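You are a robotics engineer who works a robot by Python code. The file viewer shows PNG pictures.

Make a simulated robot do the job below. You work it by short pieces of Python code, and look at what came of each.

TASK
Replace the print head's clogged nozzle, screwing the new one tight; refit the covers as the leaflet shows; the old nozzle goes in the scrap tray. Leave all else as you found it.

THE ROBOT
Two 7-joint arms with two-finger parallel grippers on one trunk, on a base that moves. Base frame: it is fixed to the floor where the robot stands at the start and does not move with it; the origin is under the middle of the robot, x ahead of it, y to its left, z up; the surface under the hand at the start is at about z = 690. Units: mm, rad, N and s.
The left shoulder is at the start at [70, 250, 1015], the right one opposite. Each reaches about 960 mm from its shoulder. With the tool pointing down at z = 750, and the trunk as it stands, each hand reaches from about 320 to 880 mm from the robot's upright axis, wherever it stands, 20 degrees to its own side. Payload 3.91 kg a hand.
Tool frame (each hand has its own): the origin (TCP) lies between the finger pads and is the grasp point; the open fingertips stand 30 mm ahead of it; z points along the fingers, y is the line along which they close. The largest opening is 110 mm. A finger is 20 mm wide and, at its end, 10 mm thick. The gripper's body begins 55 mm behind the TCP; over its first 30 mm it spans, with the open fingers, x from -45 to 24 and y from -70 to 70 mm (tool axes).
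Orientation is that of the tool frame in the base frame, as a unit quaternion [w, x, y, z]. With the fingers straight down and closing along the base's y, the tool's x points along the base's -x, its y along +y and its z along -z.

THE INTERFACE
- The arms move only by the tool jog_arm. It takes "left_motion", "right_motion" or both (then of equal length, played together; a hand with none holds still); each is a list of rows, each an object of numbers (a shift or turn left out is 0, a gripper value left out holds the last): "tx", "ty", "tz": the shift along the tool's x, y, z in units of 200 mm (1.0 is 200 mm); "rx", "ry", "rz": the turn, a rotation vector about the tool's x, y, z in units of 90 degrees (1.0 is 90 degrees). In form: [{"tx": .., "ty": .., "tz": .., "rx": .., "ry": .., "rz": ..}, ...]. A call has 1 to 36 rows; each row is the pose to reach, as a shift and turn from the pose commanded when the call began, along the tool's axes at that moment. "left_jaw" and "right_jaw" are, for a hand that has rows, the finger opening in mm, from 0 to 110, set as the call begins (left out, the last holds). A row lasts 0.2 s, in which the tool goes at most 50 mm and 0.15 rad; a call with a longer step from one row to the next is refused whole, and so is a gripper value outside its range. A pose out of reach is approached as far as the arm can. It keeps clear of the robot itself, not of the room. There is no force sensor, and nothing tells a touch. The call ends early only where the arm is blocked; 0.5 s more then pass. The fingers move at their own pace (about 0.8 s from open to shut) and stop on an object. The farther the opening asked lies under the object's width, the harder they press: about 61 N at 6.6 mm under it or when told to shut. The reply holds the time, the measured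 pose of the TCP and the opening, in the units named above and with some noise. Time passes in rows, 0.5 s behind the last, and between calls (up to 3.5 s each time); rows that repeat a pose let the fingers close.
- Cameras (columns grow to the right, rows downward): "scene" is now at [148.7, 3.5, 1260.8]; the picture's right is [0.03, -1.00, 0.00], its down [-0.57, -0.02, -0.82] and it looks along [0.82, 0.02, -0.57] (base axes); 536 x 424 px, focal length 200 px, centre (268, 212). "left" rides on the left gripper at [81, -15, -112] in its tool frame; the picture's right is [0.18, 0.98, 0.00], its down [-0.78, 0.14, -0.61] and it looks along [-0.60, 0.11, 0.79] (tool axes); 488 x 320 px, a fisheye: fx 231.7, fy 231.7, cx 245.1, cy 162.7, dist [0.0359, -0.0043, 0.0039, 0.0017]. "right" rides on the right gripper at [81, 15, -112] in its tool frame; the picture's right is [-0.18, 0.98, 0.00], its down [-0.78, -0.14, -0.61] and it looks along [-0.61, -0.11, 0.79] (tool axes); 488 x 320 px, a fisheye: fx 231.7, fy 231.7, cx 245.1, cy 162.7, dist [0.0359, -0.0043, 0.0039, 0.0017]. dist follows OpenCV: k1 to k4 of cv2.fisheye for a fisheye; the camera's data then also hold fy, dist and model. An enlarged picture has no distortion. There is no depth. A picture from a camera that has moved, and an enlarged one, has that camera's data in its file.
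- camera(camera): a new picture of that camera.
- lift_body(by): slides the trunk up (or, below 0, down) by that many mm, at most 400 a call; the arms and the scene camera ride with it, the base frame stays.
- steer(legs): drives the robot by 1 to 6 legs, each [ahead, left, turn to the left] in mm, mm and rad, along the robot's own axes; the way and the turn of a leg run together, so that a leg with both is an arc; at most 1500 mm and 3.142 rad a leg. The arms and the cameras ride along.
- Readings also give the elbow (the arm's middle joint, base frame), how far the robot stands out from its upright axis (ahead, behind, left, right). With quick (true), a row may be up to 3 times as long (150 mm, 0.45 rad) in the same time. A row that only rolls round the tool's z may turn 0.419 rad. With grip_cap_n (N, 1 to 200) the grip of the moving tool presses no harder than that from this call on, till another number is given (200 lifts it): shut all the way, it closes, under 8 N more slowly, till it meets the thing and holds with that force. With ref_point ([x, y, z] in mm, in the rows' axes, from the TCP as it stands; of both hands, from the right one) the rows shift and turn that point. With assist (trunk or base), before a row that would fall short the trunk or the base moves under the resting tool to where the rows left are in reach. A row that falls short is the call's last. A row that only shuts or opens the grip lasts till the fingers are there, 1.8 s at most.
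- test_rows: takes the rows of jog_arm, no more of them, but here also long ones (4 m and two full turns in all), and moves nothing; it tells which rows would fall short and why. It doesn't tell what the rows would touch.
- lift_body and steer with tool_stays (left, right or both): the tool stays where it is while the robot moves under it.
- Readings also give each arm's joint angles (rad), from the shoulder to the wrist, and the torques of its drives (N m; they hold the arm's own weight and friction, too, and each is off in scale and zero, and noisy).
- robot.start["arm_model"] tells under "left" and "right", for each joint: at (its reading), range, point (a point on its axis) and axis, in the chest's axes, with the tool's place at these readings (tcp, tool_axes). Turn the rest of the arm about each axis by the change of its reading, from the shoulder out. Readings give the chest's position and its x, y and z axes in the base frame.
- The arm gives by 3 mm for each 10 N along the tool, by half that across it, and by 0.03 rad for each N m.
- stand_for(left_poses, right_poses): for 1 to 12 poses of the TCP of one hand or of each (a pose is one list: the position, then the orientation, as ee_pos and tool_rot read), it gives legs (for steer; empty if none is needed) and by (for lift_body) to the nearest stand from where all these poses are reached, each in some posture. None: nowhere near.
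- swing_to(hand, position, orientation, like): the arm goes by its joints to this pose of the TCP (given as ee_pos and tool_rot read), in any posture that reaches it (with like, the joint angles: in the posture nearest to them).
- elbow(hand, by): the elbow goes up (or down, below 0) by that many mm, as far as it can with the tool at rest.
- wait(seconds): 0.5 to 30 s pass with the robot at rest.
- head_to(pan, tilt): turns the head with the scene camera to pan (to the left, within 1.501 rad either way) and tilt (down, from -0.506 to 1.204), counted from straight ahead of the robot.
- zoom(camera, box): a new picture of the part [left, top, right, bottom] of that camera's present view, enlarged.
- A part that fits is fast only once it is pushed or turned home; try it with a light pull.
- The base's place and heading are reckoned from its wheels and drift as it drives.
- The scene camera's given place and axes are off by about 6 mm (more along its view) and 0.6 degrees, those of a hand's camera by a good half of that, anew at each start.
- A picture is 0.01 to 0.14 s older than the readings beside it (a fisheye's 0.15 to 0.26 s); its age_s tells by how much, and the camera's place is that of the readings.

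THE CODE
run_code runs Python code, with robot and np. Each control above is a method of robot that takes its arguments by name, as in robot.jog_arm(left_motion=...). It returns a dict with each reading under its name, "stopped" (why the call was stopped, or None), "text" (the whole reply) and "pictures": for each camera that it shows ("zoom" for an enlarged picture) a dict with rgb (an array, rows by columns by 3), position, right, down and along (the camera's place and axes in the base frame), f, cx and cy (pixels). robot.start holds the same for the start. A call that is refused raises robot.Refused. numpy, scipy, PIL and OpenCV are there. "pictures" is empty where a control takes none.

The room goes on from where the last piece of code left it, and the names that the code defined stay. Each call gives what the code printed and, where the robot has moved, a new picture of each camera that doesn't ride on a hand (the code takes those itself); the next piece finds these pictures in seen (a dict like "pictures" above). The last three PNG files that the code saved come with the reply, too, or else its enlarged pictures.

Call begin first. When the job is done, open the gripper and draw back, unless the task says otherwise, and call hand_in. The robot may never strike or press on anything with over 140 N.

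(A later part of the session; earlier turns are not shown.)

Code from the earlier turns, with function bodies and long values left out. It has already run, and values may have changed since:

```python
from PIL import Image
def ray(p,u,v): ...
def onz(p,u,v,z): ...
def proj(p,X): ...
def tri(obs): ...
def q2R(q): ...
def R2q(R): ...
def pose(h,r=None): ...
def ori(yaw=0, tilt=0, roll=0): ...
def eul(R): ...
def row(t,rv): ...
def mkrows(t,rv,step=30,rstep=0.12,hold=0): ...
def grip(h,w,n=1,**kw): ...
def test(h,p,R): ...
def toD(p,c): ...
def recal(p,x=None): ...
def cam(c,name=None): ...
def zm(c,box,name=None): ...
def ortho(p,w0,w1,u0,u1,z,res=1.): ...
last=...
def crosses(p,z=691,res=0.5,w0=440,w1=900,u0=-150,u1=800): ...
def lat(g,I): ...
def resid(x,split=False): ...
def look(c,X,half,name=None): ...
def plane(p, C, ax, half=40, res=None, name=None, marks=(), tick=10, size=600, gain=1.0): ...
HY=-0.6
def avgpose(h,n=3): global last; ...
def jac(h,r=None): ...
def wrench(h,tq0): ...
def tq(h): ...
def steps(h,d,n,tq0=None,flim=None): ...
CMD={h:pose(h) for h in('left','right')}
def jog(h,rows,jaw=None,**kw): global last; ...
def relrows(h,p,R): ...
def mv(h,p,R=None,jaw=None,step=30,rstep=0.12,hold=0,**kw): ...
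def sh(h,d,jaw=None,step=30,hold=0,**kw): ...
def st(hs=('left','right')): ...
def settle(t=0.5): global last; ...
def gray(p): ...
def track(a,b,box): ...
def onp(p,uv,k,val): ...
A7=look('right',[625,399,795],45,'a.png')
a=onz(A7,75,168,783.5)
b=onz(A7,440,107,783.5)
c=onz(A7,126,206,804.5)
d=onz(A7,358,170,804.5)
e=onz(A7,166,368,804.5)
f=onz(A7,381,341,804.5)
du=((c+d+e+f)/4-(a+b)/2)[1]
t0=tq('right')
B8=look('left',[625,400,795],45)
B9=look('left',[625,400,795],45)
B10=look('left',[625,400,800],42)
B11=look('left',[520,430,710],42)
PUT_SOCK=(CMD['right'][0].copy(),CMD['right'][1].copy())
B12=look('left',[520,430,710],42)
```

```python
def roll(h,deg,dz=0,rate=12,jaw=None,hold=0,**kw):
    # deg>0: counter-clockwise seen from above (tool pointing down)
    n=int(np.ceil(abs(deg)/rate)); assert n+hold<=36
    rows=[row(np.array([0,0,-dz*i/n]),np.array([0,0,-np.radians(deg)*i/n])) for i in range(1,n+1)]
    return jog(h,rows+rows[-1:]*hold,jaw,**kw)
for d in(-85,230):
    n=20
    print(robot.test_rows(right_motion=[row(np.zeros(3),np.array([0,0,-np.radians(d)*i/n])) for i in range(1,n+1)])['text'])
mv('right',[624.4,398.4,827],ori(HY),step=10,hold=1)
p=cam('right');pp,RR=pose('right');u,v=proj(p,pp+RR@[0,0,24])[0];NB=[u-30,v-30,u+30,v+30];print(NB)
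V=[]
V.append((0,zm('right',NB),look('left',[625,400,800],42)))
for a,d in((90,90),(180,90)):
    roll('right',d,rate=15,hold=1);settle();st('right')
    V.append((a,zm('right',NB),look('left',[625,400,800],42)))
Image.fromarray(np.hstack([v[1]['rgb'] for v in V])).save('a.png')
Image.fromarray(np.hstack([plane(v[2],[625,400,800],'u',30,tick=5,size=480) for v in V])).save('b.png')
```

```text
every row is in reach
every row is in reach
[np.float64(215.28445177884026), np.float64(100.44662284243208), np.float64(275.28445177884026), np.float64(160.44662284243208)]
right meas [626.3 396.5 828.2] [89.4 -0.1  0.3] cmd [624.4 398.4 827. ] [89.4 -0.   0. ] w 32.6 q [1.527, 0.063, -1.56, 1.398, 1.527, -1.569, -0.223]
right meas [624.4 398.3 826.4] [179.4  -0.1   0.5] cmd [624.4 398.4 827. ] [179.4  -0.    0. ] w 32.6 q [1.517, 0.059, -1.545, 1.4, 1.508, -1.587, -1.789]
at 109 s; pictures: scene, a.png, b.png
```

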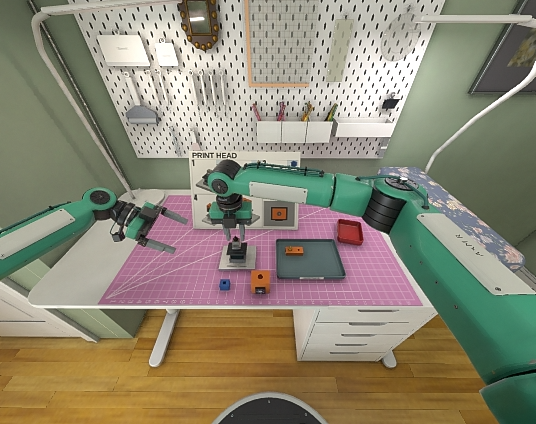

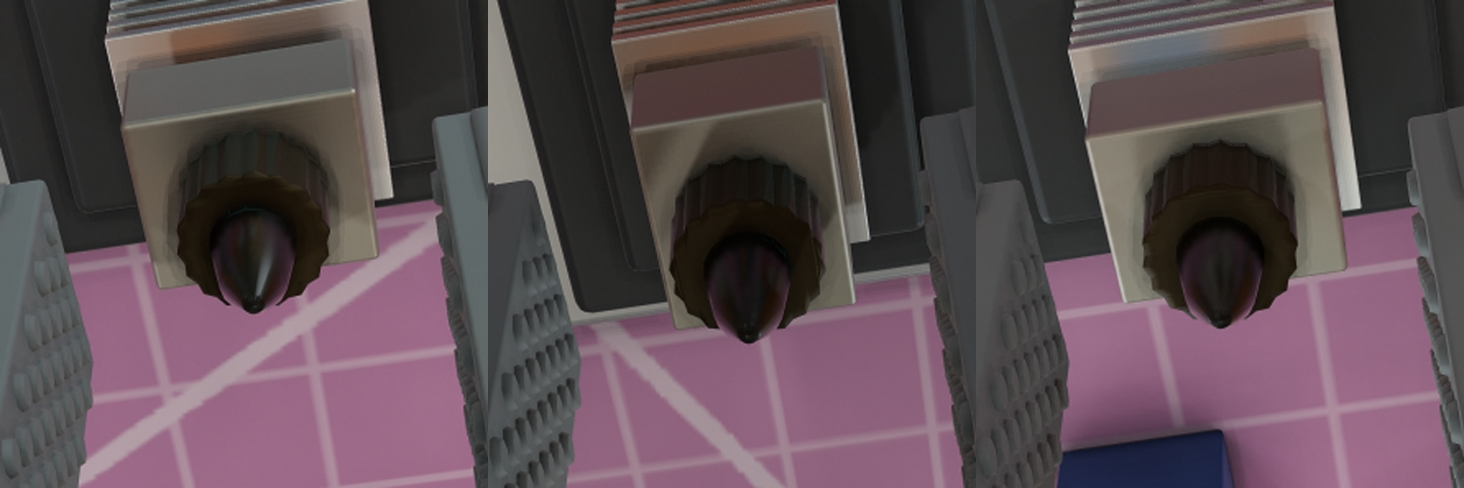

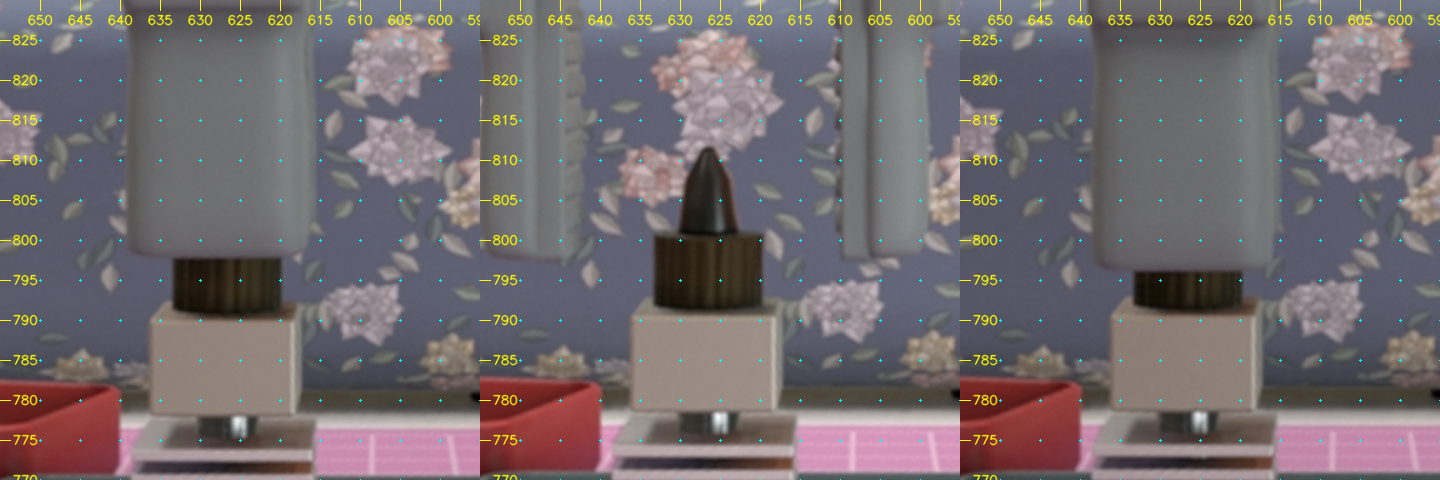

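```python
roll('right',-240,rate=15)
mv('right',[624.5,399.2,824],step=3,hold=1,jaw=24);settle();st('right')
def views(C=(625,400,800),half=30):
    a=zm('right',NB); b=look('left',C,42)
    return np.hstack([a['rgb'],plane(b,C,'u',half,tick=5,size=488)])
im1=views()
Image.fromarray(im1).save('a.png')
```

```text
right meas [625.3 398.8 824.5] [-60.5   0.2  -0. ] cmd [624.5 399.2 824. ] [-60.6  -0.    0. ] w 26.8 q [1.499, 0.059, -1.525, 1.4, 1.489, -1.599, 2.396]
at 115 s; pictures: scene, a.png
```

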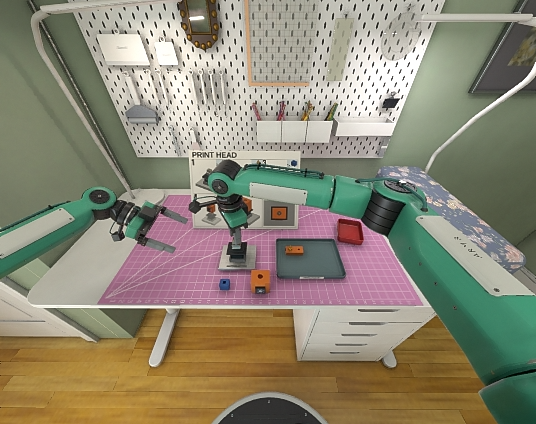

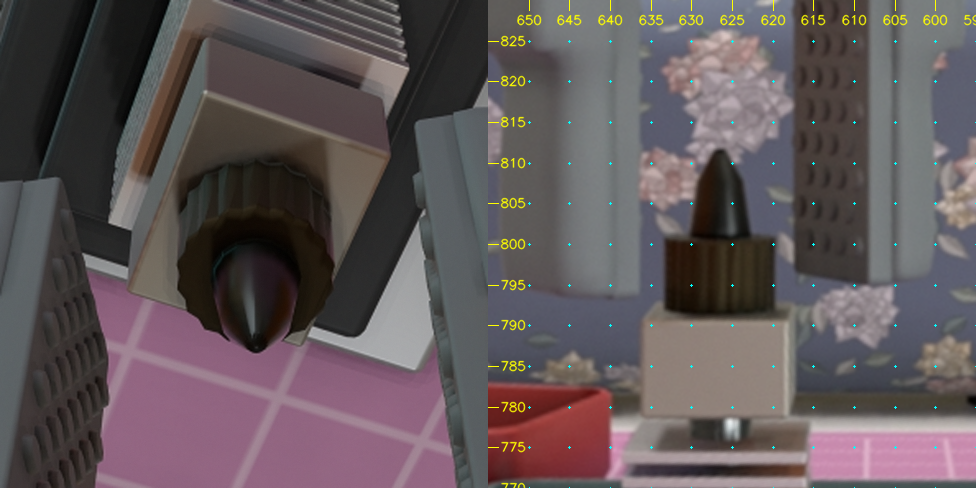

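```python
sh('right',[0,-0.6,-1.3],hold=1)
t0=tq('right')
grip('right',0,n=6,grip_cap_n=60);st('right');print(wrench('right',t0))
im1=views();L0=look('left',[625,400,730],60)
t0=tq('right')
for i in range(3):
    roll('right',8,rate=4);print(eul(pose('right')[1]).round(1),eul(CMD['right'][1]).round(1),wrench('right',t0).round(2),last['right_width'])
im2=views();L1=look('left',[625,400,730],60)
Image.fromarray(np.vstack([im1,im2])).save('a.png')
Image.fromarray(np.hstack([L0['rgb'],L1['rgb']])).save('b.png')
```

```text
right meas [625.3 399.  822.7] [-60.7   0.1  -0.2] cmd [624.5 398.6 822.7] [-60.6  -0.    0. ] w 11.9 q [1.497, 0.056, -1.525, 1.395, 1.489, -1.6, 2.395]
[-1.185 -1.47   0.012  0.072 -0.18   0.021]
[-52.8   0.1  -0.2] [-52.6  -0.    0. ] [-0.04 -0.51  0.65 -0.03 -0.02  0.15] 11.9
[-44.6  -0.1  -0.5] [-44.6  -0.    0. ] [ 3.64 -0.    1.84 -0.8   0.62  0.11] 11.9
[-36.3   0.2  -0.4] [-36.6  -0.    0. ] [ 4.82  2.05 -1.31 -0.13  0.42  0.02] 11.9
at 119 s; pictures: scene, a.png, b.png
```

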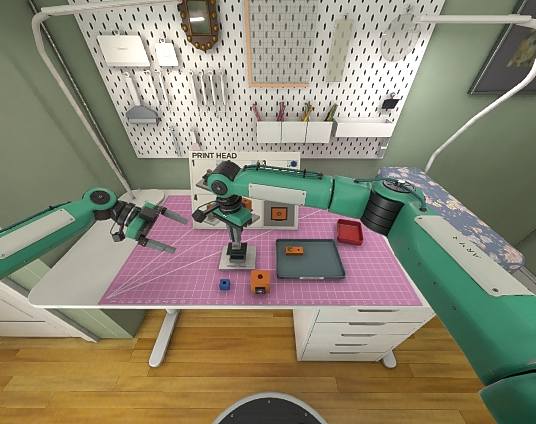

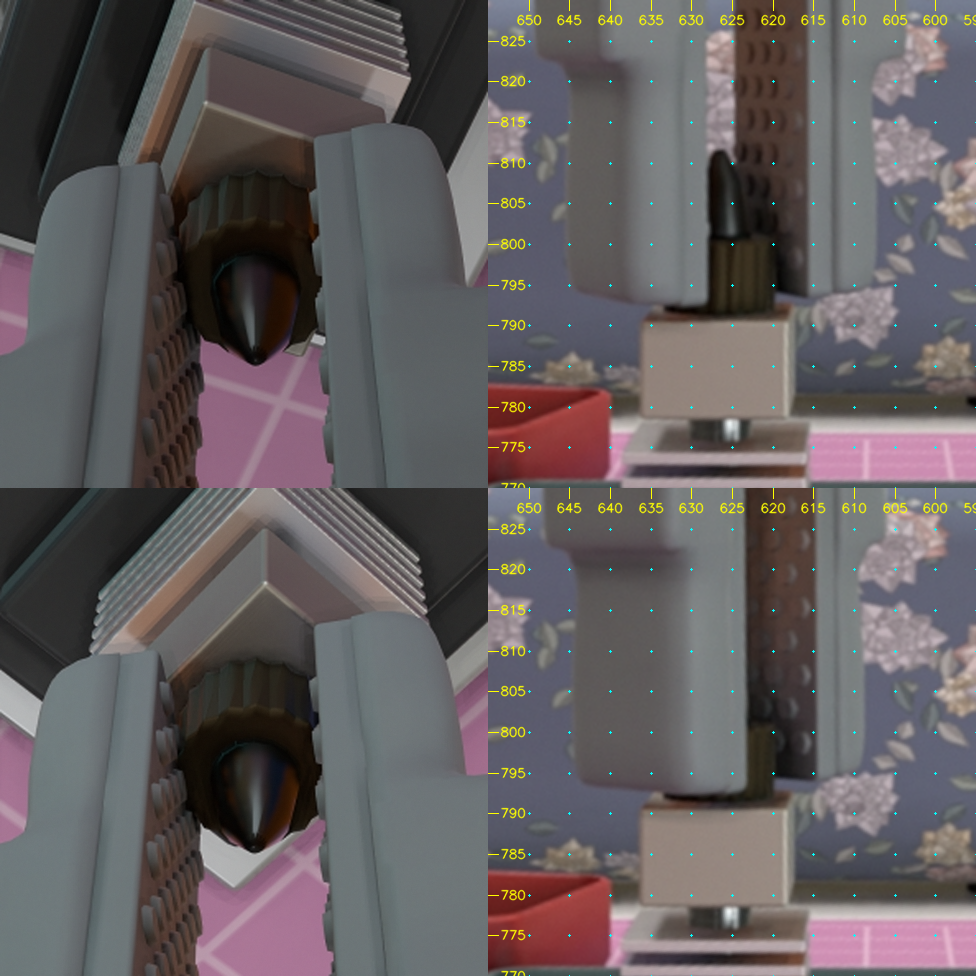

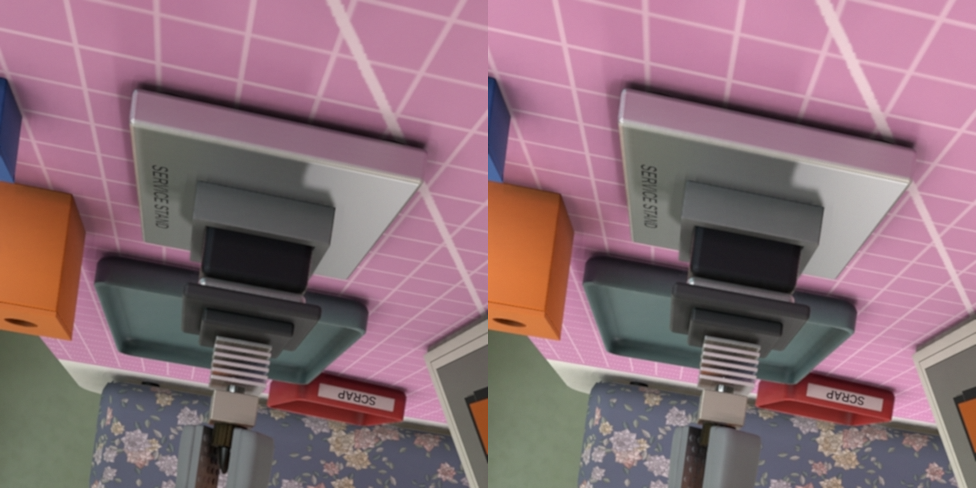

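```python
ims=[]
for i in range(6):
    roll('right',43,dz=0.2,rate=8);print(pose('right')[0].round(1),eul(pose('right')[1]).round(1),eul(CMD['right'][1]).round(1),wrench('right',t0).round(2),last['right_width'])
    if i in(2,5): ims.append(views())
Image.fromarray(np.vstack(ims)).save('a.png');st('right')
```

```text
[625.1 398.6 822.9] [ 6.5 -0.3 -0.4] [ 6.4 -0.   0. ] [ 3.45  1.06 -0.04  0.19 -0.07 -0.02] 11.9
[625.8 398.7 823.6] [49.6 -0.5 -0.1] [49.4 -0.   0. ] [ 6.71  3.26 -0.89 -0.46  0.59 -0.01] 11.9
[625.9 398.5 823.7] [92.5 -0.3 -0.1] [92.4 -0.   0. ] [ 1.55 -0.3   0.61  0.05  0.25  0.02] 11.9
[626.3 398.6 823.8] [135.3  -0.2   0.1] [135.4  -0.    0. ] [ 2.54  3.63 -0.13  0.12  0.36  0.02] 11.9
[625.8 398.5 823.7] [178.2  -0.    0.1] [178.4  -0.    0. ] [ 2.06  1.94  0.59 -0.39  0.43  0.01] 11.9
[625.7 398.8 823.8] [-138.4   -0.    -0.1] [-138.6   -0.     0. ] [ 1.79  1.63  0.6  -0.44  0.28 -0.02] 11.9
right meas [625.7 398.8 823.8] [-138.4   -0.    -0.1] cmd [624.5 398.6 823.9] [-138.6   -0.     0. ] w 11.9 q [1.517, 0.059, -1.566, 1.396, 1.513, -1.562, -2.529]
at 129 s; pictures: scene, a.png
```

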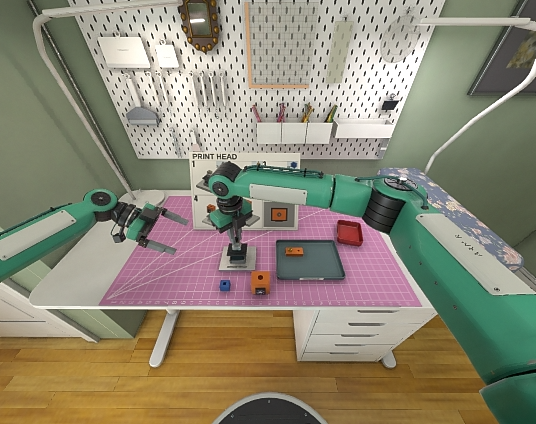

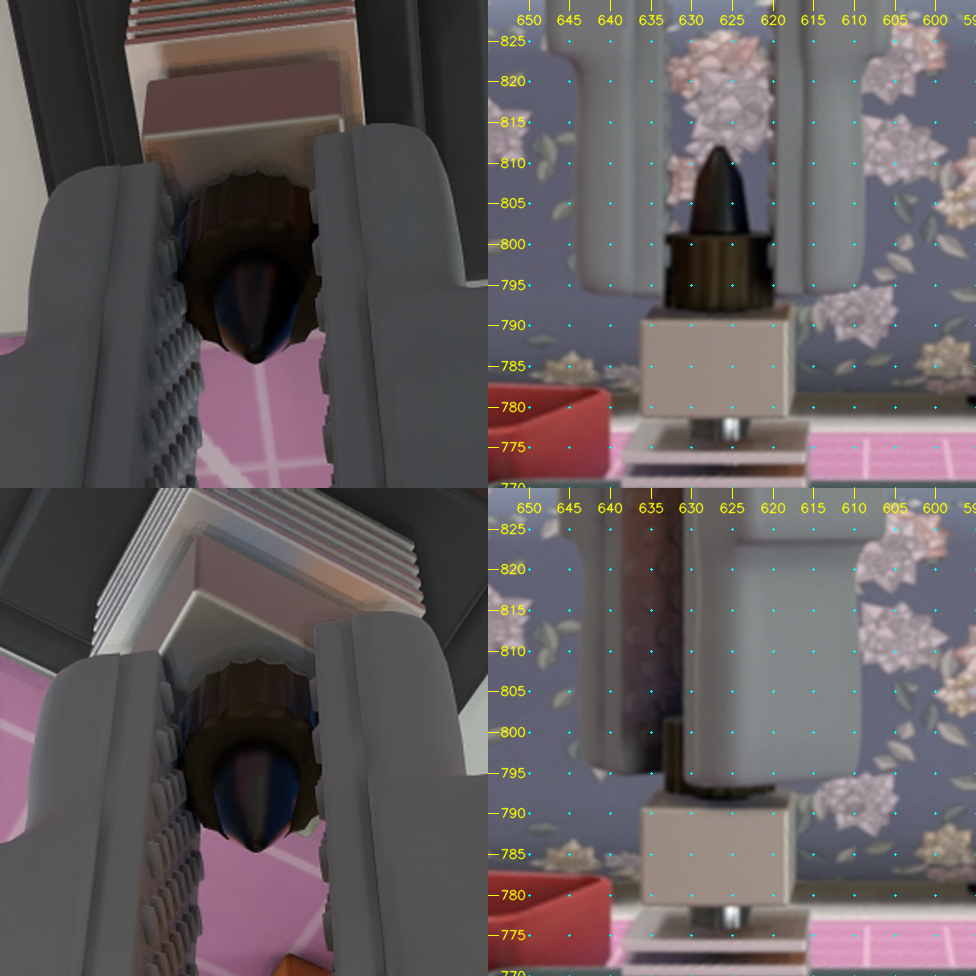

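```python
ims=[views()]
steps('right',[0,0,1],3,flim=6)
settle();ims.append(views())
Image.fromarray(np.vstack(ims)).save('a.png');st('right')
```

```text
1 [625.7 398.7 823.9] lag [ 0.  -0.1 -0.9] [-138.5   -0.    -0.1] F [-1.4 -3.7  2.4] [ 0.17 -0.14  0.03] 11.9
2 [625.7 398.7 823.9] lag [ 0.  -0.1 -1.9] [-138.5   -0.    -0.1] F [-1.5 -4.6  5.4] [-0.04  0.08  0.03] 11.9
3 [625.7 398.7 823.9] lag [ 0.  -0.1 -2.9] [-138.5   -0.    -0.1] F [-2.5 -5.2  7. ] [-0.06 -0.02 -0.02] 11.9
right meas [625.7 398.7 823.9] [-138.5   -0.2   -0.2] cmd [624.5 398.6 826.9] [-138.6   -0.     0. ] w 11.9 q [1.515, 0.061, -1.564, 1.401, 1.513, -1.56, -2.527]
at 130 s; pictures: scene, a.png
```

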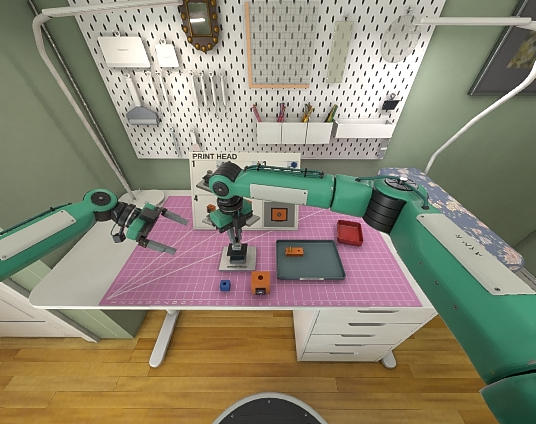

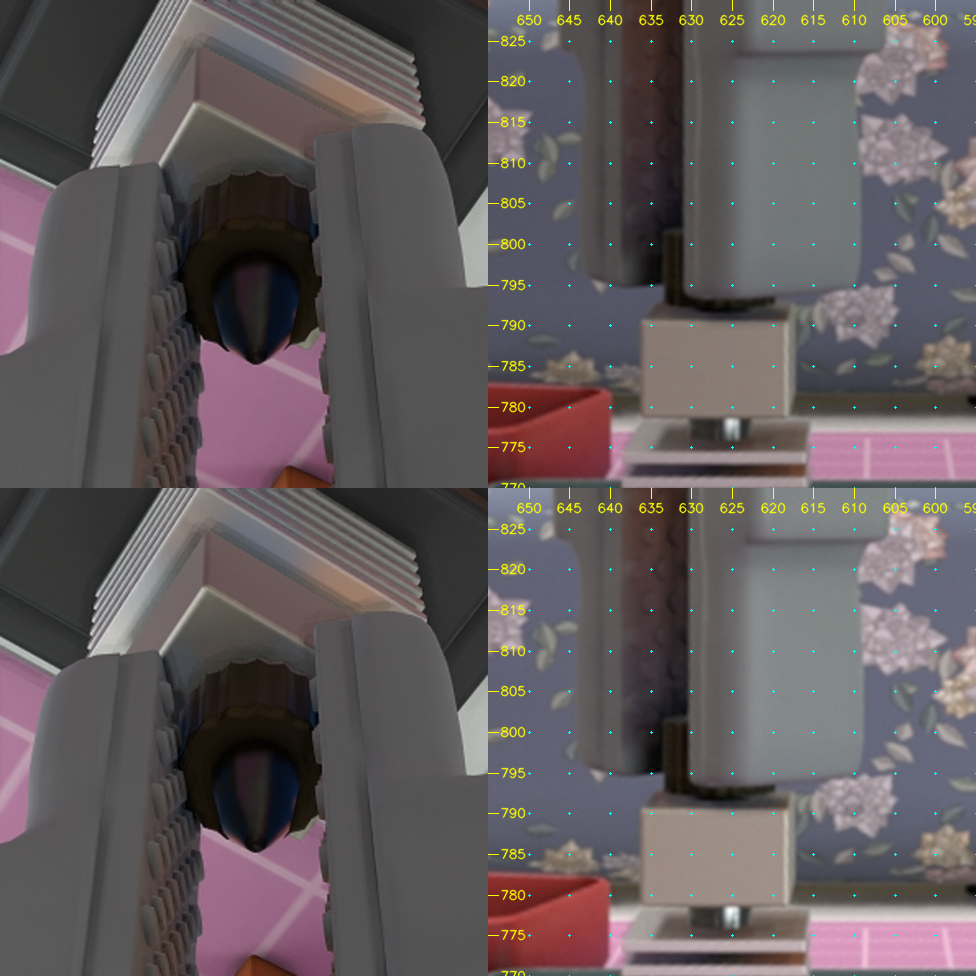

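```python
def rewind(deg,z=None):
    grip('right',26,n=4)
    roll('right',deg,rate=18)
    if z is not None: mv('right',[CMD['right'][0][0],CMD['right'][0][1],z],hold=1)
    else: settle()
mv('right',[625.0,398.7,823.6],hold=1)
rewind(-282,823.3);st('right')
im0=views()
t0=tq('right')
grip('right',0,n=6,grip_cap_n=60);st('right');print(wrench('right',t0))
sh('right',[0,0,1.5])
ims=[im0]
for i in range(6):
    roll('right',47,dz=0.15,rate=8);print(pose('right')[0].round(1),CMD['right'][0][2].round(1),eul(pose('right')[1]).round(1),wrench('right',t0).round(2),last['right_width'])
settle();ims.append(views())
steps('right',[0,0,1],2,tq0=t0,flim=6)
Image.fromarray(np.vstack(ims)).save('a.png');st('right')
```

```text
right meas [626.6 397.3 822.8] [-60.5   0.1  -0.2] cmd [625.  398.7 823.3] [-60.6  -0.    0. ] w 25.9 q [1.44, 0.056, -1.475, 1.395, 1.426, -1.635, 2.384]
right meas [627.  397.3 823.2] [-60.5   0.2  -0.4] cmd [625.  398.7 823.3] [-60.6  -0.    0. ] w 12.5 q [1.44, 0.054, -1.475, 1.389, 1.426, -1.639, 2.382]
[ 1.81   3.213 -0.469  0.245  0.083 -0.021]
[627.  398.4 822.5] 825.0 [-13.4   0.2  -0.4] [-1.18  2.87  1.54  0.06  0.16  0.03] 12.5
[627.1 399.7 823.4] 825.1 [33.7  0.1 -0.1] [ 2.96  2.85  3.09 -0.79  0.71  0.02] 12.5
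[625.3 400.5 823.2] 825.2 [80.3  0.  -0.2] [ 2.95 -0.02  2.82 -1.2   0.89  0.02] 12.5
[625.2 399.2 823.4] 825.4 [127.5   0.2   0.1] [ 7.27  0.86  1.98 -0.56  0.5  -0.05] 12.5
[625.3 398.3 822.7] 825.5 [174.3   0.3   0.3] [8.51 3.22 1.16 0.03 0.46 0.01] 12.5
[625.8 396.7 824.4] 825.7 [-138.7    0.6    0. ] [ 7.19  7.07 -1.2   0.64  0.4   0.03] 12.5
1 [625.8 396.8 824.4] lag [ 0.1  0.  -1. ] [-138.6    0.6    0. ] F [9.6 8.9 2.2] [-0.14  1.13  0.05] 12.5
2 [625.9 397.2 824.5] lag [ 0.2  0.4 -1.9] [-138.5    0.5    0. ] F [6.4 4.9 2.9] [0.6  0.25 0.01] 12.5
right meas [625.9 397.2 824.5] [-138.5    0.5    0. ] cmd [625.  398.7 827.7] [-138.6   -0.     0. ] w 12.5 q [1.51, 0.058, -1.573, 1.391, 1.513, -1.56, -2.531]
at 149 s; pictures: scene, a.png
```

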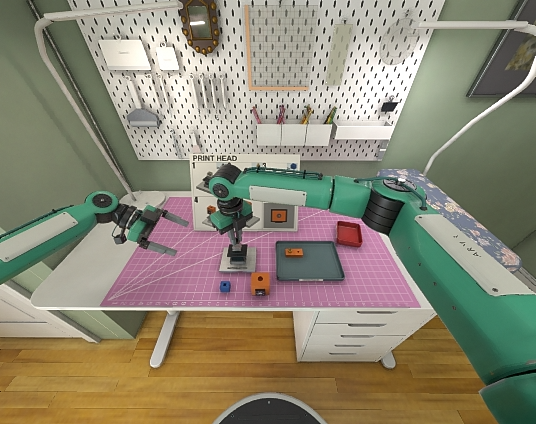

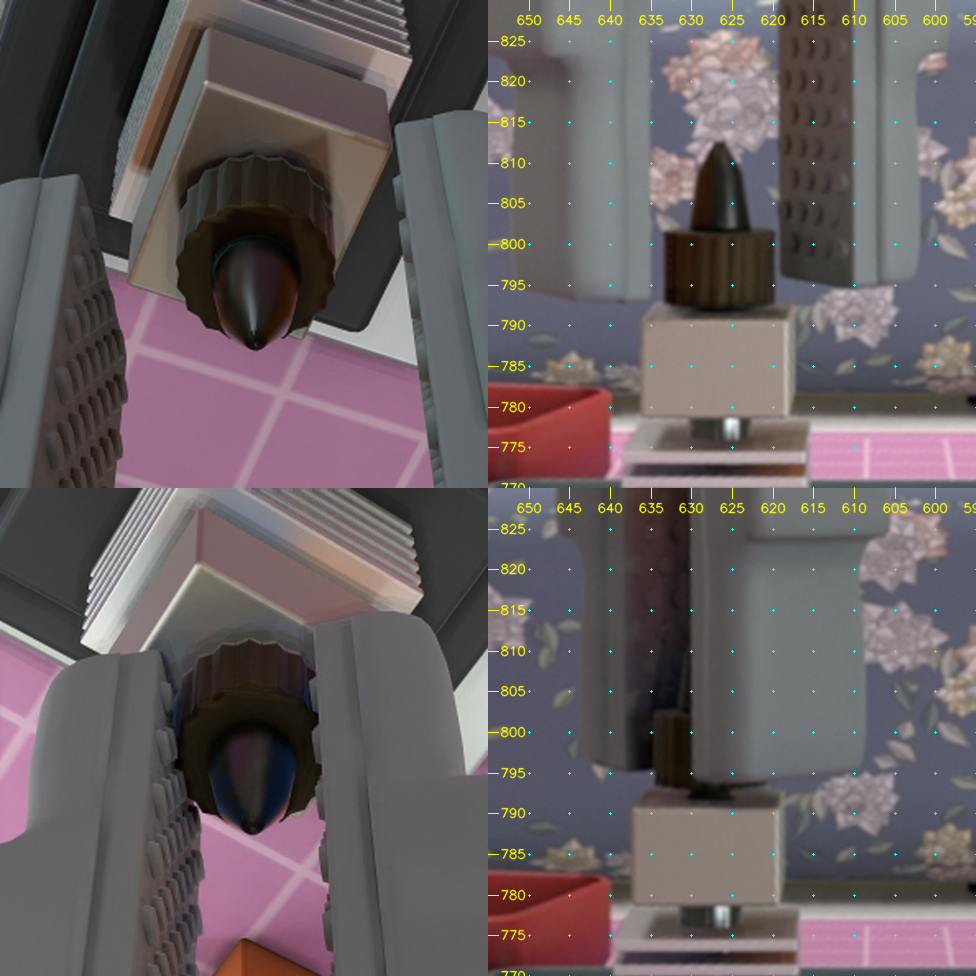

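```python
mv('right',[625.0,398.7,824.6],hold=1)
grip('right',26,n=5);settle();st('right')
im=views();L2=look('left',[625,400,730],60)
Image.fromarray(im).save('a.png')
Image.fromarray(np.hstack([L1['rgb'],L2['rgb']])).save('b.png')
print(last['chest position'],last['trunk travel left (down, up)'])
```

```text
right meas [627.3 397.7 823.4] [-138.6    0.2   -0.3] cmd [625.  398.7 824.6] [-138.6   -0.     0. ] w 26.0 q [1.508, 0.059, -1.569, 1.391, 1.51, -1.555, -2.532]
[154.0, 258.4, 1048.3] [-484.0, 456.0]
at 151 s; pictures: scene, a.png, b.png
```

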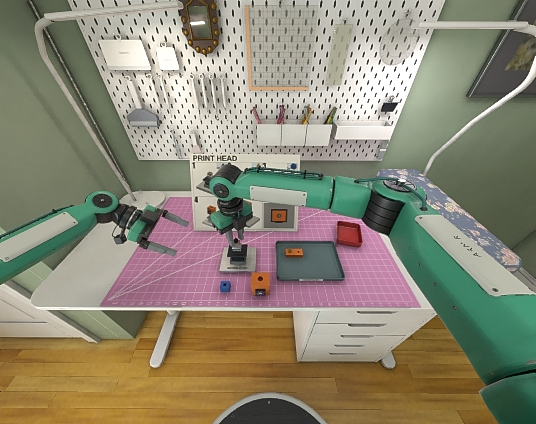

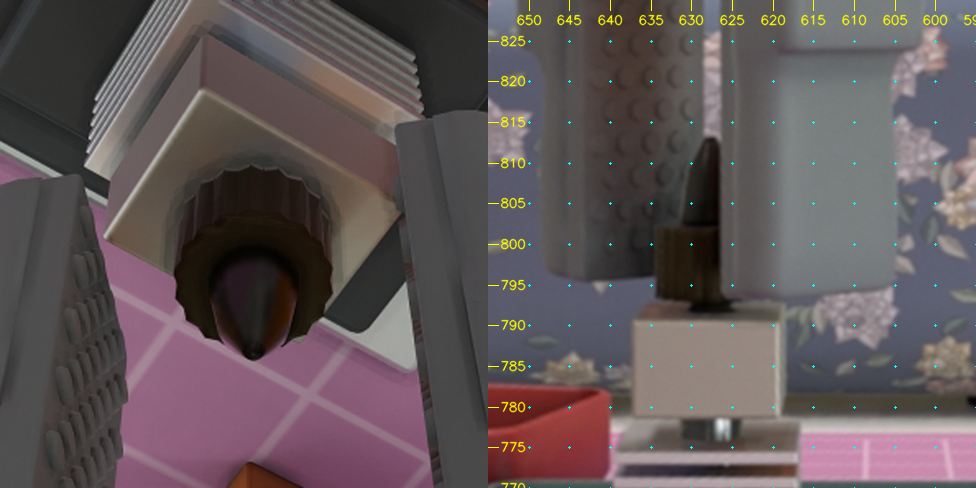

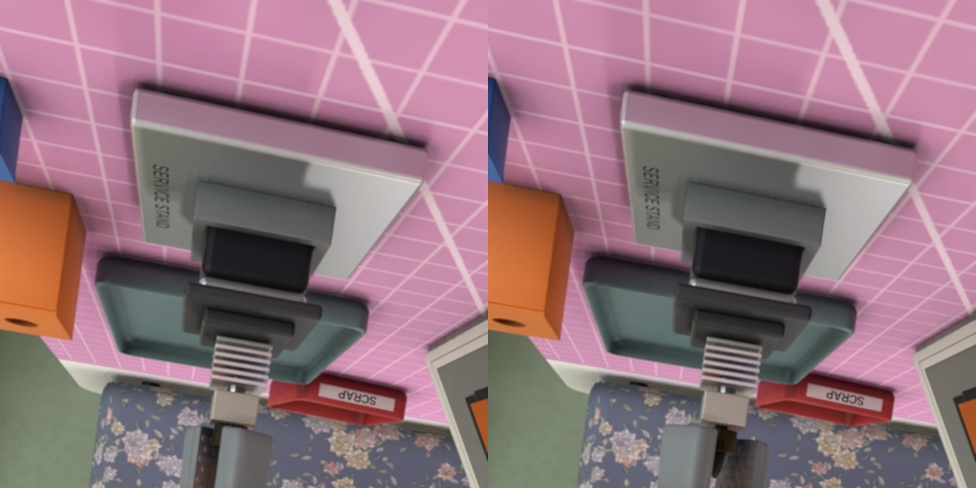

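```python
def toolpt(z,uv,zt,h='right'):
    # pixel -> point in tool frame on plane z_tool=zt (uses the picture's own pose; call before moving)
    pp,RR=pose(h);o,d=ray(z,*uv);o=RR.T@(o-pp);d=RR.T@d
    return o+d*(zt-o[2])/d[2]
roll('right',-282,rate=18);mv('right',[625.8,398.2,824.5],hold=1);settle();st('right')
z=zm('right',NB);pp,RR=pose('right')
print([proj(z,pp+RR@[0,0,k])[0].round(0) for k in(11.8,15.7,22,31)],toolpt(z,(255,364),11.8))
Image.fromarray(views()).save('a.png')
```

```text
right meas [627.5 397.6 823.1] [-60.5   0.6  -0.1] cmd [625.8 398.2 824.5] [-60.6  -0.    0. ] w 26.0 q [1.403, 0.049, -1.419, 1.391, 1.372, -1.682, 2.377]
[array([235., 356.]), array([235., 331.]), array([236., 292.]), array([236., 241.])] [-1.057  1.477 11.8  ]
at 156 s; pictures: scene, a.png
```

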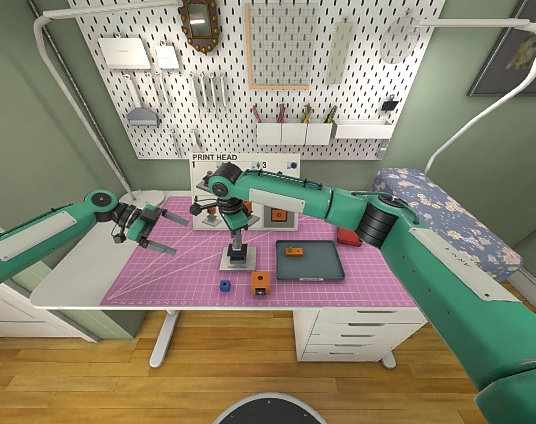

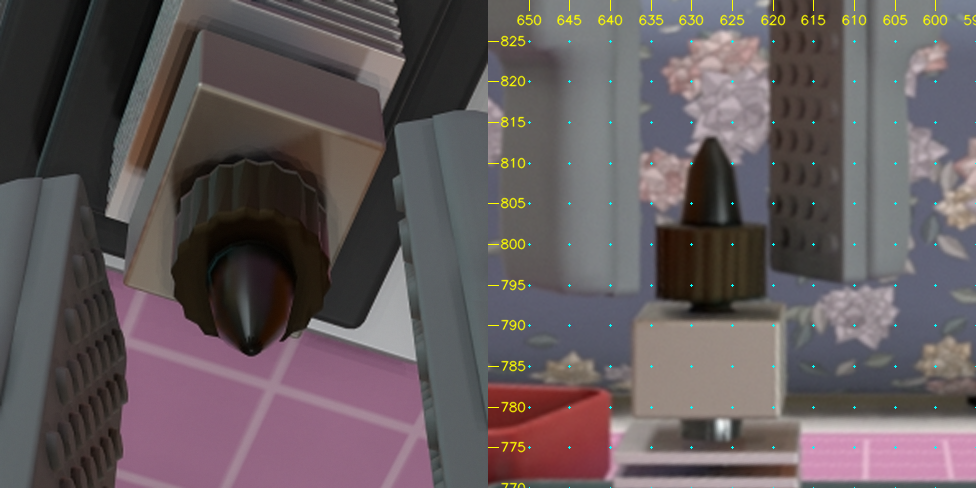

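```python
def sht(h,d,**kw): return sh(h,CMD[h][1]@np.array(d,float),**kw)
sht('right',[1.0,-0.4,0],hold=1);settle()
t0=tq('right')
grip('right',0,n=6,grip_cap_n=60);st('right');print(wrench('right',t0))
ims=[views()]
sh('right',[0,0,1.2])
for i in range(6):
    roll('right',47,dz=0.15,rate=8);print(pose('right')[0].round(1),CMD['right'][0][2].round(1),eul(pose('right')[1]).round(1),wrench('right',t0).round(2),last['right_width'])
steps('right',[0,0,1],2,tq0=t0,flim=6)
settle();ims.append(views())
Image.fromarray(np.vstack(ims)).save('a.png');st('right')
```

```text
right meas [626.  398.2 824.3] [-60.5   0.6  -0.1] cmd [625.  398.9 824.5] [-60.6  -0.    0. ] w 11.1 q [1.401, 0.047, -1.419, 1.393, 1.372, -1.684, 2.381]
[-2.738 -1.716 -0.899  0.569 -0.546  0.066]
[626.1 398.  824.9] 825.8 [-13.4  -0.    0. ] [-1.93 -2.68  3.58  0.43 -0.24  0.  ] 11.7
[626.7 398.2 825. ] 826.0 [33.4 -0.2  0. ] [ 1.33  3.7   1.29 -0.07  0.15  0.02] 11.7
[627.  398.3 825.2] 826.2 [80.5 -0.4  0.2] [0.79 1.75 2.4  0.5  0.08 0.02] 11.7
[627.3 398.2 825.3] 826.3 [127.7  -0.2   0. ] [0.95 2.43 1.37 0.22 0.1  0.07] 11.7
[626.4 398.5 824.9] 826.4 [174.4  -0.4   0.4] [-0.44  3.51  1.55 -0.04  0.19  0.05] 11.7
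[626.4 398.9 825. ] 826.6 [-138.4    0.1    0.1] [ 2.37  1.71  1.78 -0.13  0.54  0.07] 11.7
1 [626.4 398.8 825. ] lag [ 0.  -0.1 -1. ] [-138.4    0.1   -0. ] F [ 0.7 -1.   4.1] [0.07 0.29 0.01] 11.7
2 [626.5 398.8 825. ] lag [ 0.1 -0.1 -2. ] [-138.5    0.2   -0.2] F [ 0.4 -2.   6.5] [0.11 0.19 0.02] 11.7
right meas [626.5 398.8 825. ] [-138.6    0.2   -0.2] cmd [625.  398.9 828.6] [-138.6   -0.     0. ] w 11.7 q [1.501, 0.058, -1.564, 1.389, 1.503, -1.559, -2.534]
at 170 s; pictures: scene, a.png
```

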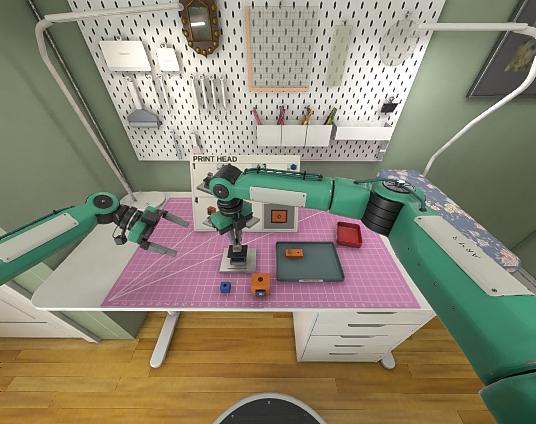

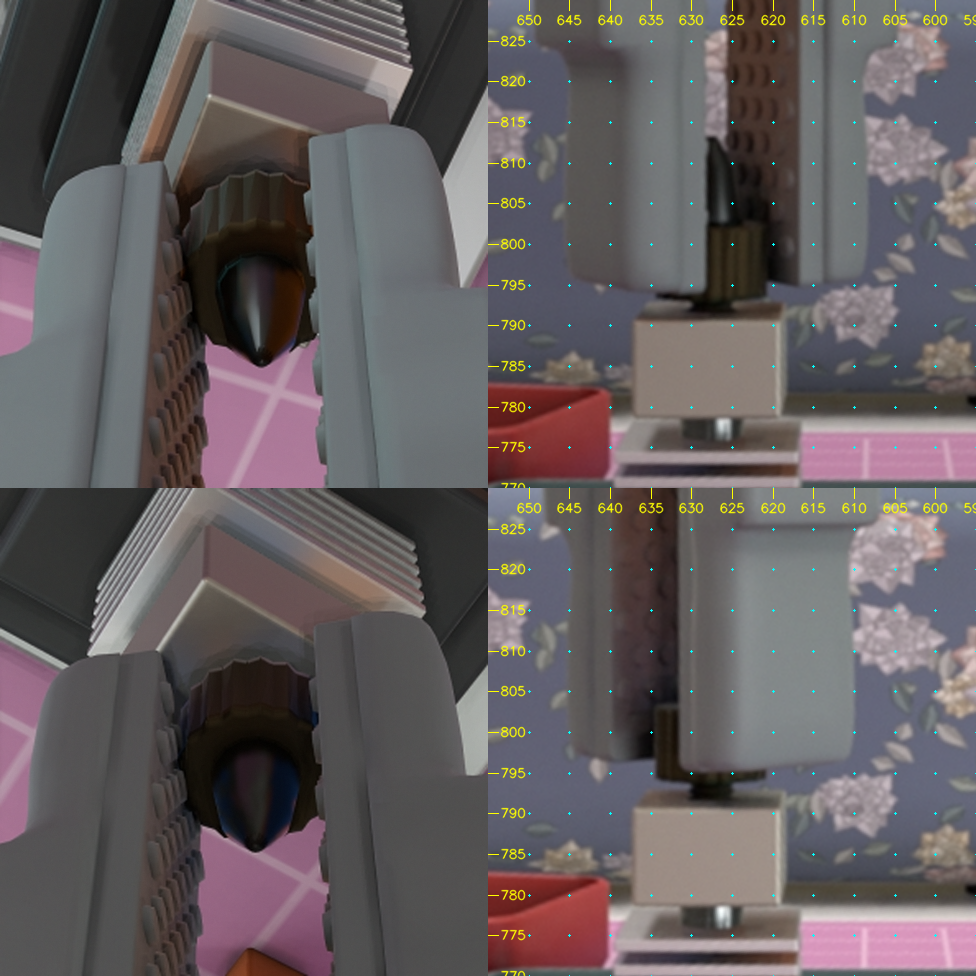

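```python
mv('right',[625.2,398.7,825.3],hold=1)
rewind(-282,825.0);settle();st('right')
Image.fromarray(views()).save('a.png')
```

```text
right meas [626.3 398.7 823.2] [-60.3   0.1  -0.3] cmd [625.2 398.7 825. ] [-60.6  -0.    0. ] w 26.0 q [1.377, 0.045, -1.405, 1.388, 1.351, -1.688, 2.367]
at 176 s; pictures: scene, a.png
```

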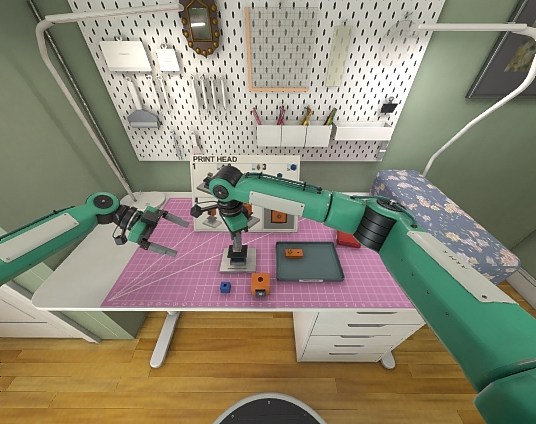

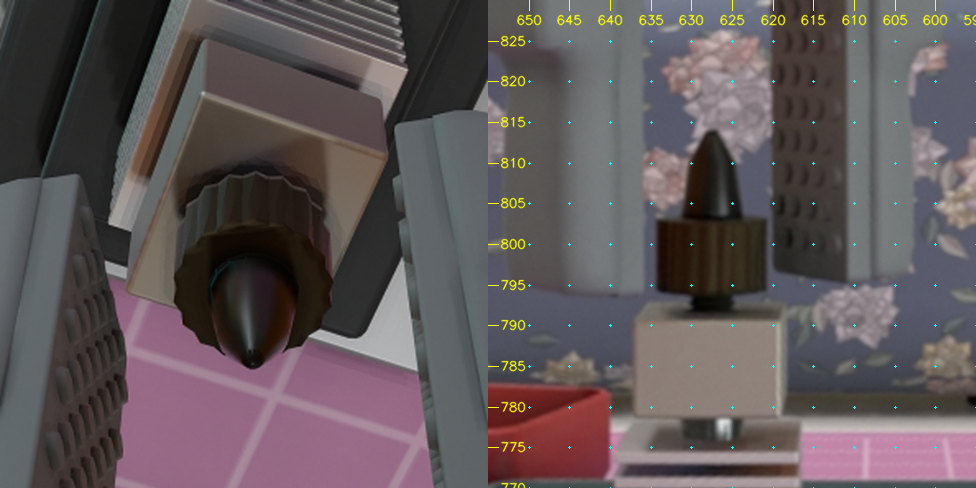

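```python
t0=tq('right')
grip('right',0,n=6,grip_cap_n=60);st('right');print(wrench('right',t0))
ims=[views()]
sh('right',[0,0,1.5])
for i in range(6):
    roll('right',47,dz=0.15,rate=8);print(pose('right')[0].round(1),CMD['right'][0][2].round(1),eul(pose('right')[1]).round(1),wrench('right',t0).round(2),last['right_width'])
steps('right',[0,0,1],2,tq0=t0,flim=6)
settle();ims.append(views())
Image.fromarray(np.vstack(ims)).save('a.png');st('right')
```

```text
right meas [626.3 398.6 823.2] [-60.5  -0.   -0.3] cmd [625.2 398.7 825. ] [-60.6  -0.    0. ] w 12.2 q [1.377, 0.045, -1.405, 1.386, 1.351, -1.689, 2.367]
[-0.017  0.286  0.236  0.022  0.05  -0.01 ]
[626.2 398.7 823.3] 826.6 [-13.4  -0.2  -0.3] [-0.02 -1.28  4.72  0.33  0.01  0.  ] 12.2
[626.1 398.7 823.5] 826.8 [33.3 -0.1 -0.2] [ 2.98  2.67  3.32  0.05  0.52 -0.03] 12.2
[626.1 398.7 823.6] 827.0 [80.5 -0.2 -0. ] [2.34 1.85 2.95 0.17 0.31 0.01] 12.2
[626.1 398.4 823.7] 827.1 [127.7   0.1  -0.1] [ 2.26 -0.17  2.89 -0.19  0.51 -0.03] 12.2
[627.8 399.  825. ] 827.2 [174.7   0.2  -0.1] [ 5.49  0.38  5.58 -0.17  0.92 -0.03] 12.2
[627.8 399.1 825.1] 827.4 [-138.5    0.3   -0.1] [ 4.52  0.74  3.19 -0.3   0.99 -0.  ] 12.2
1 [627.8 399.1 825.1] lag [ 0.  0. -1.] [-138.6    0.3   -0.1] F [ 2.4 -0.9  5.8] [-0.11  0.63 -0.06] 12.2
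2 [627.8 399.1 825.1] lag [ 0.  0. -2.] [-138.6    0.3   -0.1] F [ 2.7 -1.6  7.4] [-0.06  0.67 -0.03] 12.2
right meas [627.8 399.1 825.1] [-138.6    0.3   -0.2] cmd [625.2 398.7 829.4] [-138.6   -0.     0. ] w 12.2 q [1.491, 0.058, -1.56, 1.391, 1.491, -1.562, -2.532]
at 189 s; pictures: scene, a.png
```

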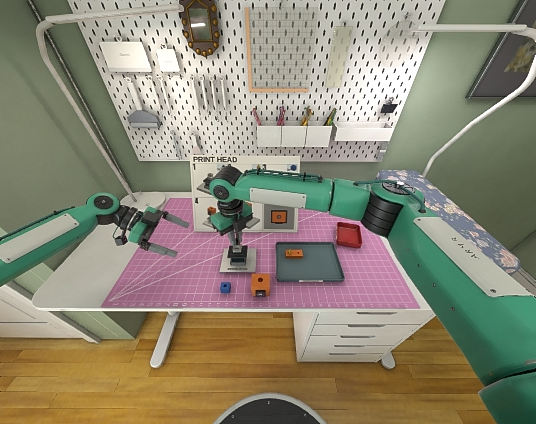

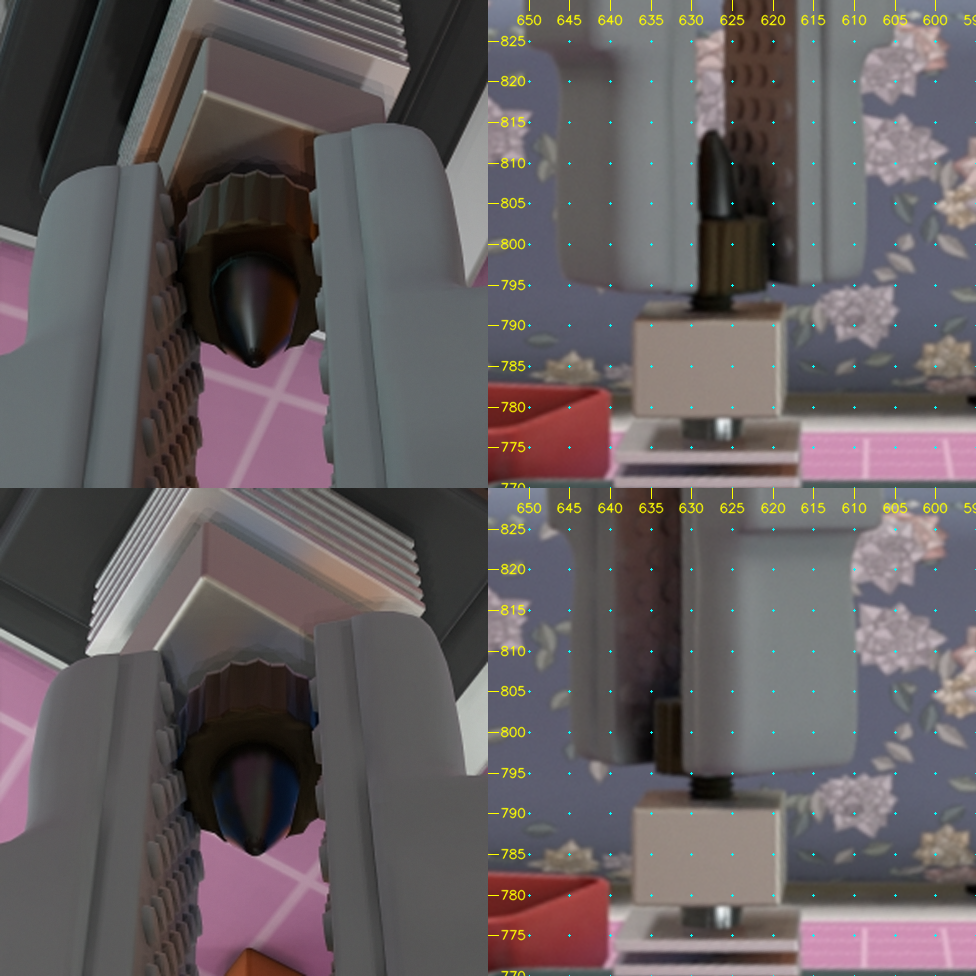

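```python
mv('right',[625.2,398.7,826.0],hold=1)
rewind(-282,826.0);settle();st('right')
Image.fromarray(views()).save('a.png')
```

```text
right meas [626.1 398.6 824.3] [-60.5  -0.1  -0.2] cmd [625.2 398.7 826. ] [-60.6  -0.    0. ] w 26.0 q [1.372, 0.047, -1.401, 1.388, 1.347, -1.688, 2.368]
at 195 s; pictures: scene, a.png
```

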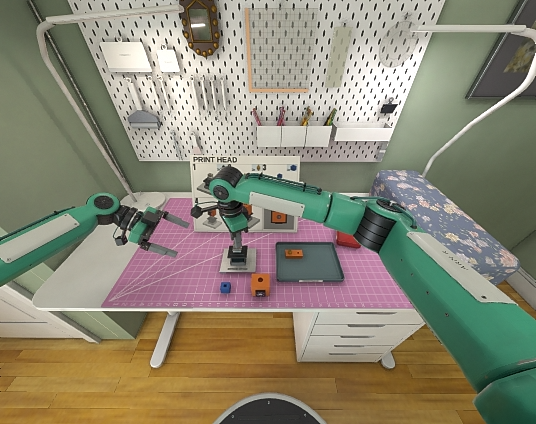

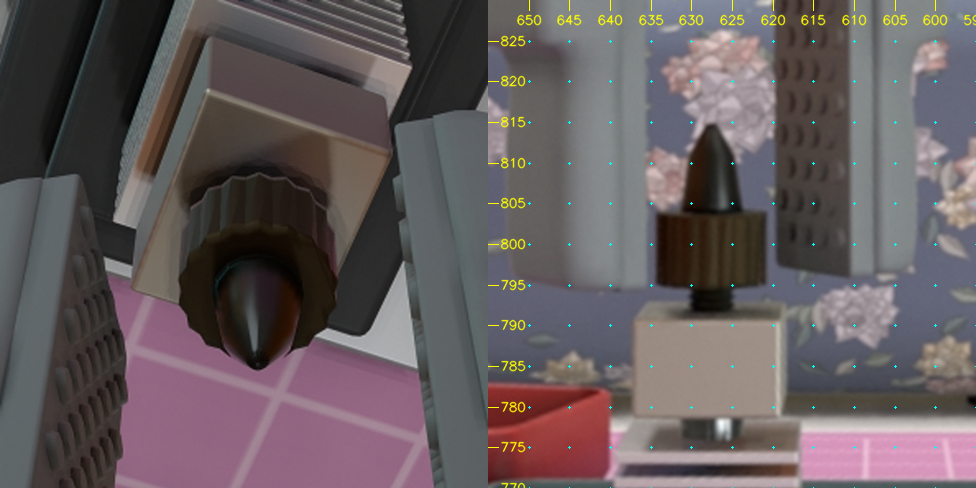

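```python
def unscrew_stroke():
    global t0
    t0=tq('right')
    grip('right',0,n=6,grip_cap_n=60);st('right');print(wrench('right',t0))
    ims=[views()]
    sh('right',[0,0,1.5])
    for i in range(6):
        roll('right',47,dz=0.15,rate=8);print(pose('right')[0].round(1),CMD['right'][0][2].round(1),eul(pose('right')[1]).round(1),wrench('right',t0).round(2),last['right_width'])
    steps('right',[0,0,1],2,tq0=t0,flim=6)
    settle();ims.append(views())
    Image.fromarray(np.vstack(ims)).save('a.png');st('right')
unscrew_stroke()
```

```text
right meas [626.  398.8 824.2] [-60.5   0.1   0.1] cmd [625.2 398.7 826. ] [-60.6  -0.    0. ] w 12.2 q [1.372, 0.047, -1.405, 1.395, 1.34, -1.686, 2.372]
[-1.41  -0.757  0.082 -0.289 -0.047 -0.002]
[626.1 398.6 824.4] 827.6 [-13.6  -0.2  -0.2] [ 5.85  2.1   2.66 -0.38  0.6   0.05] 12.2
[626.2 398.5 824.5] 827.8 [33.2 -0.3  0. ] [ 1.69  2.62  3.37  0.07 -0.   -0.01] 12.2
[626.2 398.5 824.6] 828.0 [80.5 -0.4  0.1] [3.42 3.67 2.39 0.1  0.46 0.01] 12.2
[626.7 398.1 825.5] 828.1 [127.3  -0.2   0. ] [ 4.23  1.72  4.71 -0.45  0.79  0.02] 12.2
[626.7 398.2 825.6] 828.2 [174.2  -0.1  -0. ] [ 0.68 -1.14  5.05  0.09  0.44  0.01] 12.2
[626.8 398.5 825.7] 828.4 [-138.5    0.1    0.1] [ 2.46 -0.48  3.85  0.09  0.33 -0.05] 12.2
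1 [626.8 398.5 825.7] lag [ 0.  0. -1.] [-138.6    0.1    0.1] F [ 0.9 -0.6  7.7] [-0.48  0.62 -0.03] 12.2
right meas [626.7 398.4 825.8] [-138.6    0.1    0.1] cmd [625.2 398.7 829.4] [-138.6   -0.     0. ] w 12.2 q [1.497, 0.058, -1.566, 1.393, 1.496, -1.559, -2.529]
at 207 s; pictures: scene, a.png
```

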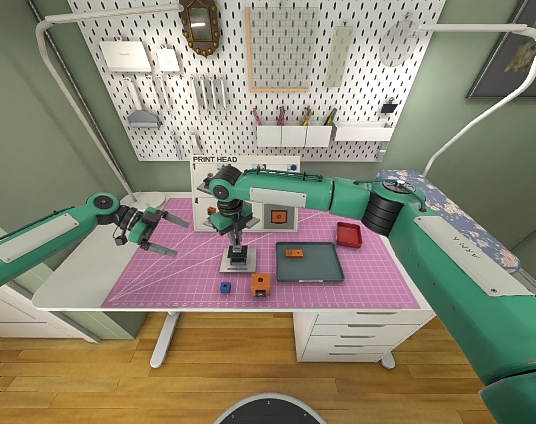

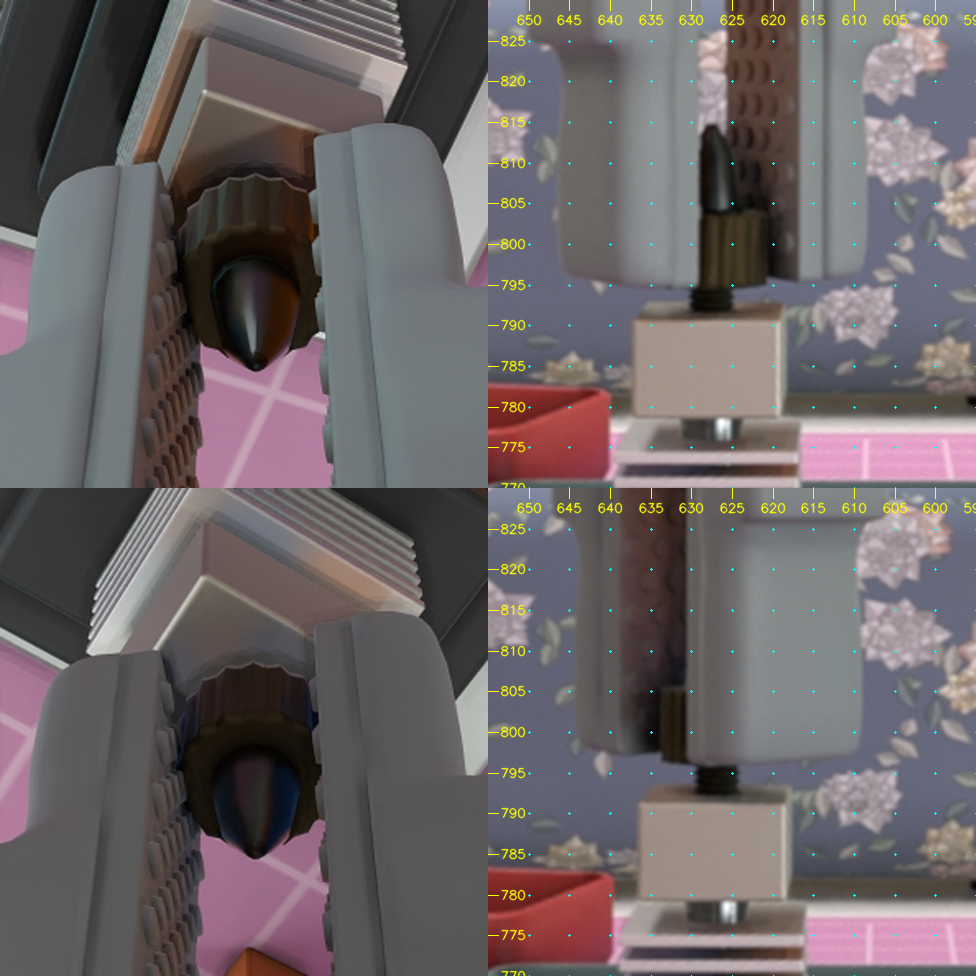

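```python
mv('right',[625.2,398.7,826.8],hold=1)
rewind(-282,826.8);settle();st('right')
Image.fromarray(views()).save('a.png')
```

```text
right meas [626.5 399.9 826.9] [-60.3   0.1  -0.2] cmd [625.2 398.7 826.8] [-60.6  -0.    0. ] w 26.2 q [1.381, 0.044, -1.405, 1.388, 1.353, -1.689, 2.37]
at 214 s; pictures: scene, a.png
```

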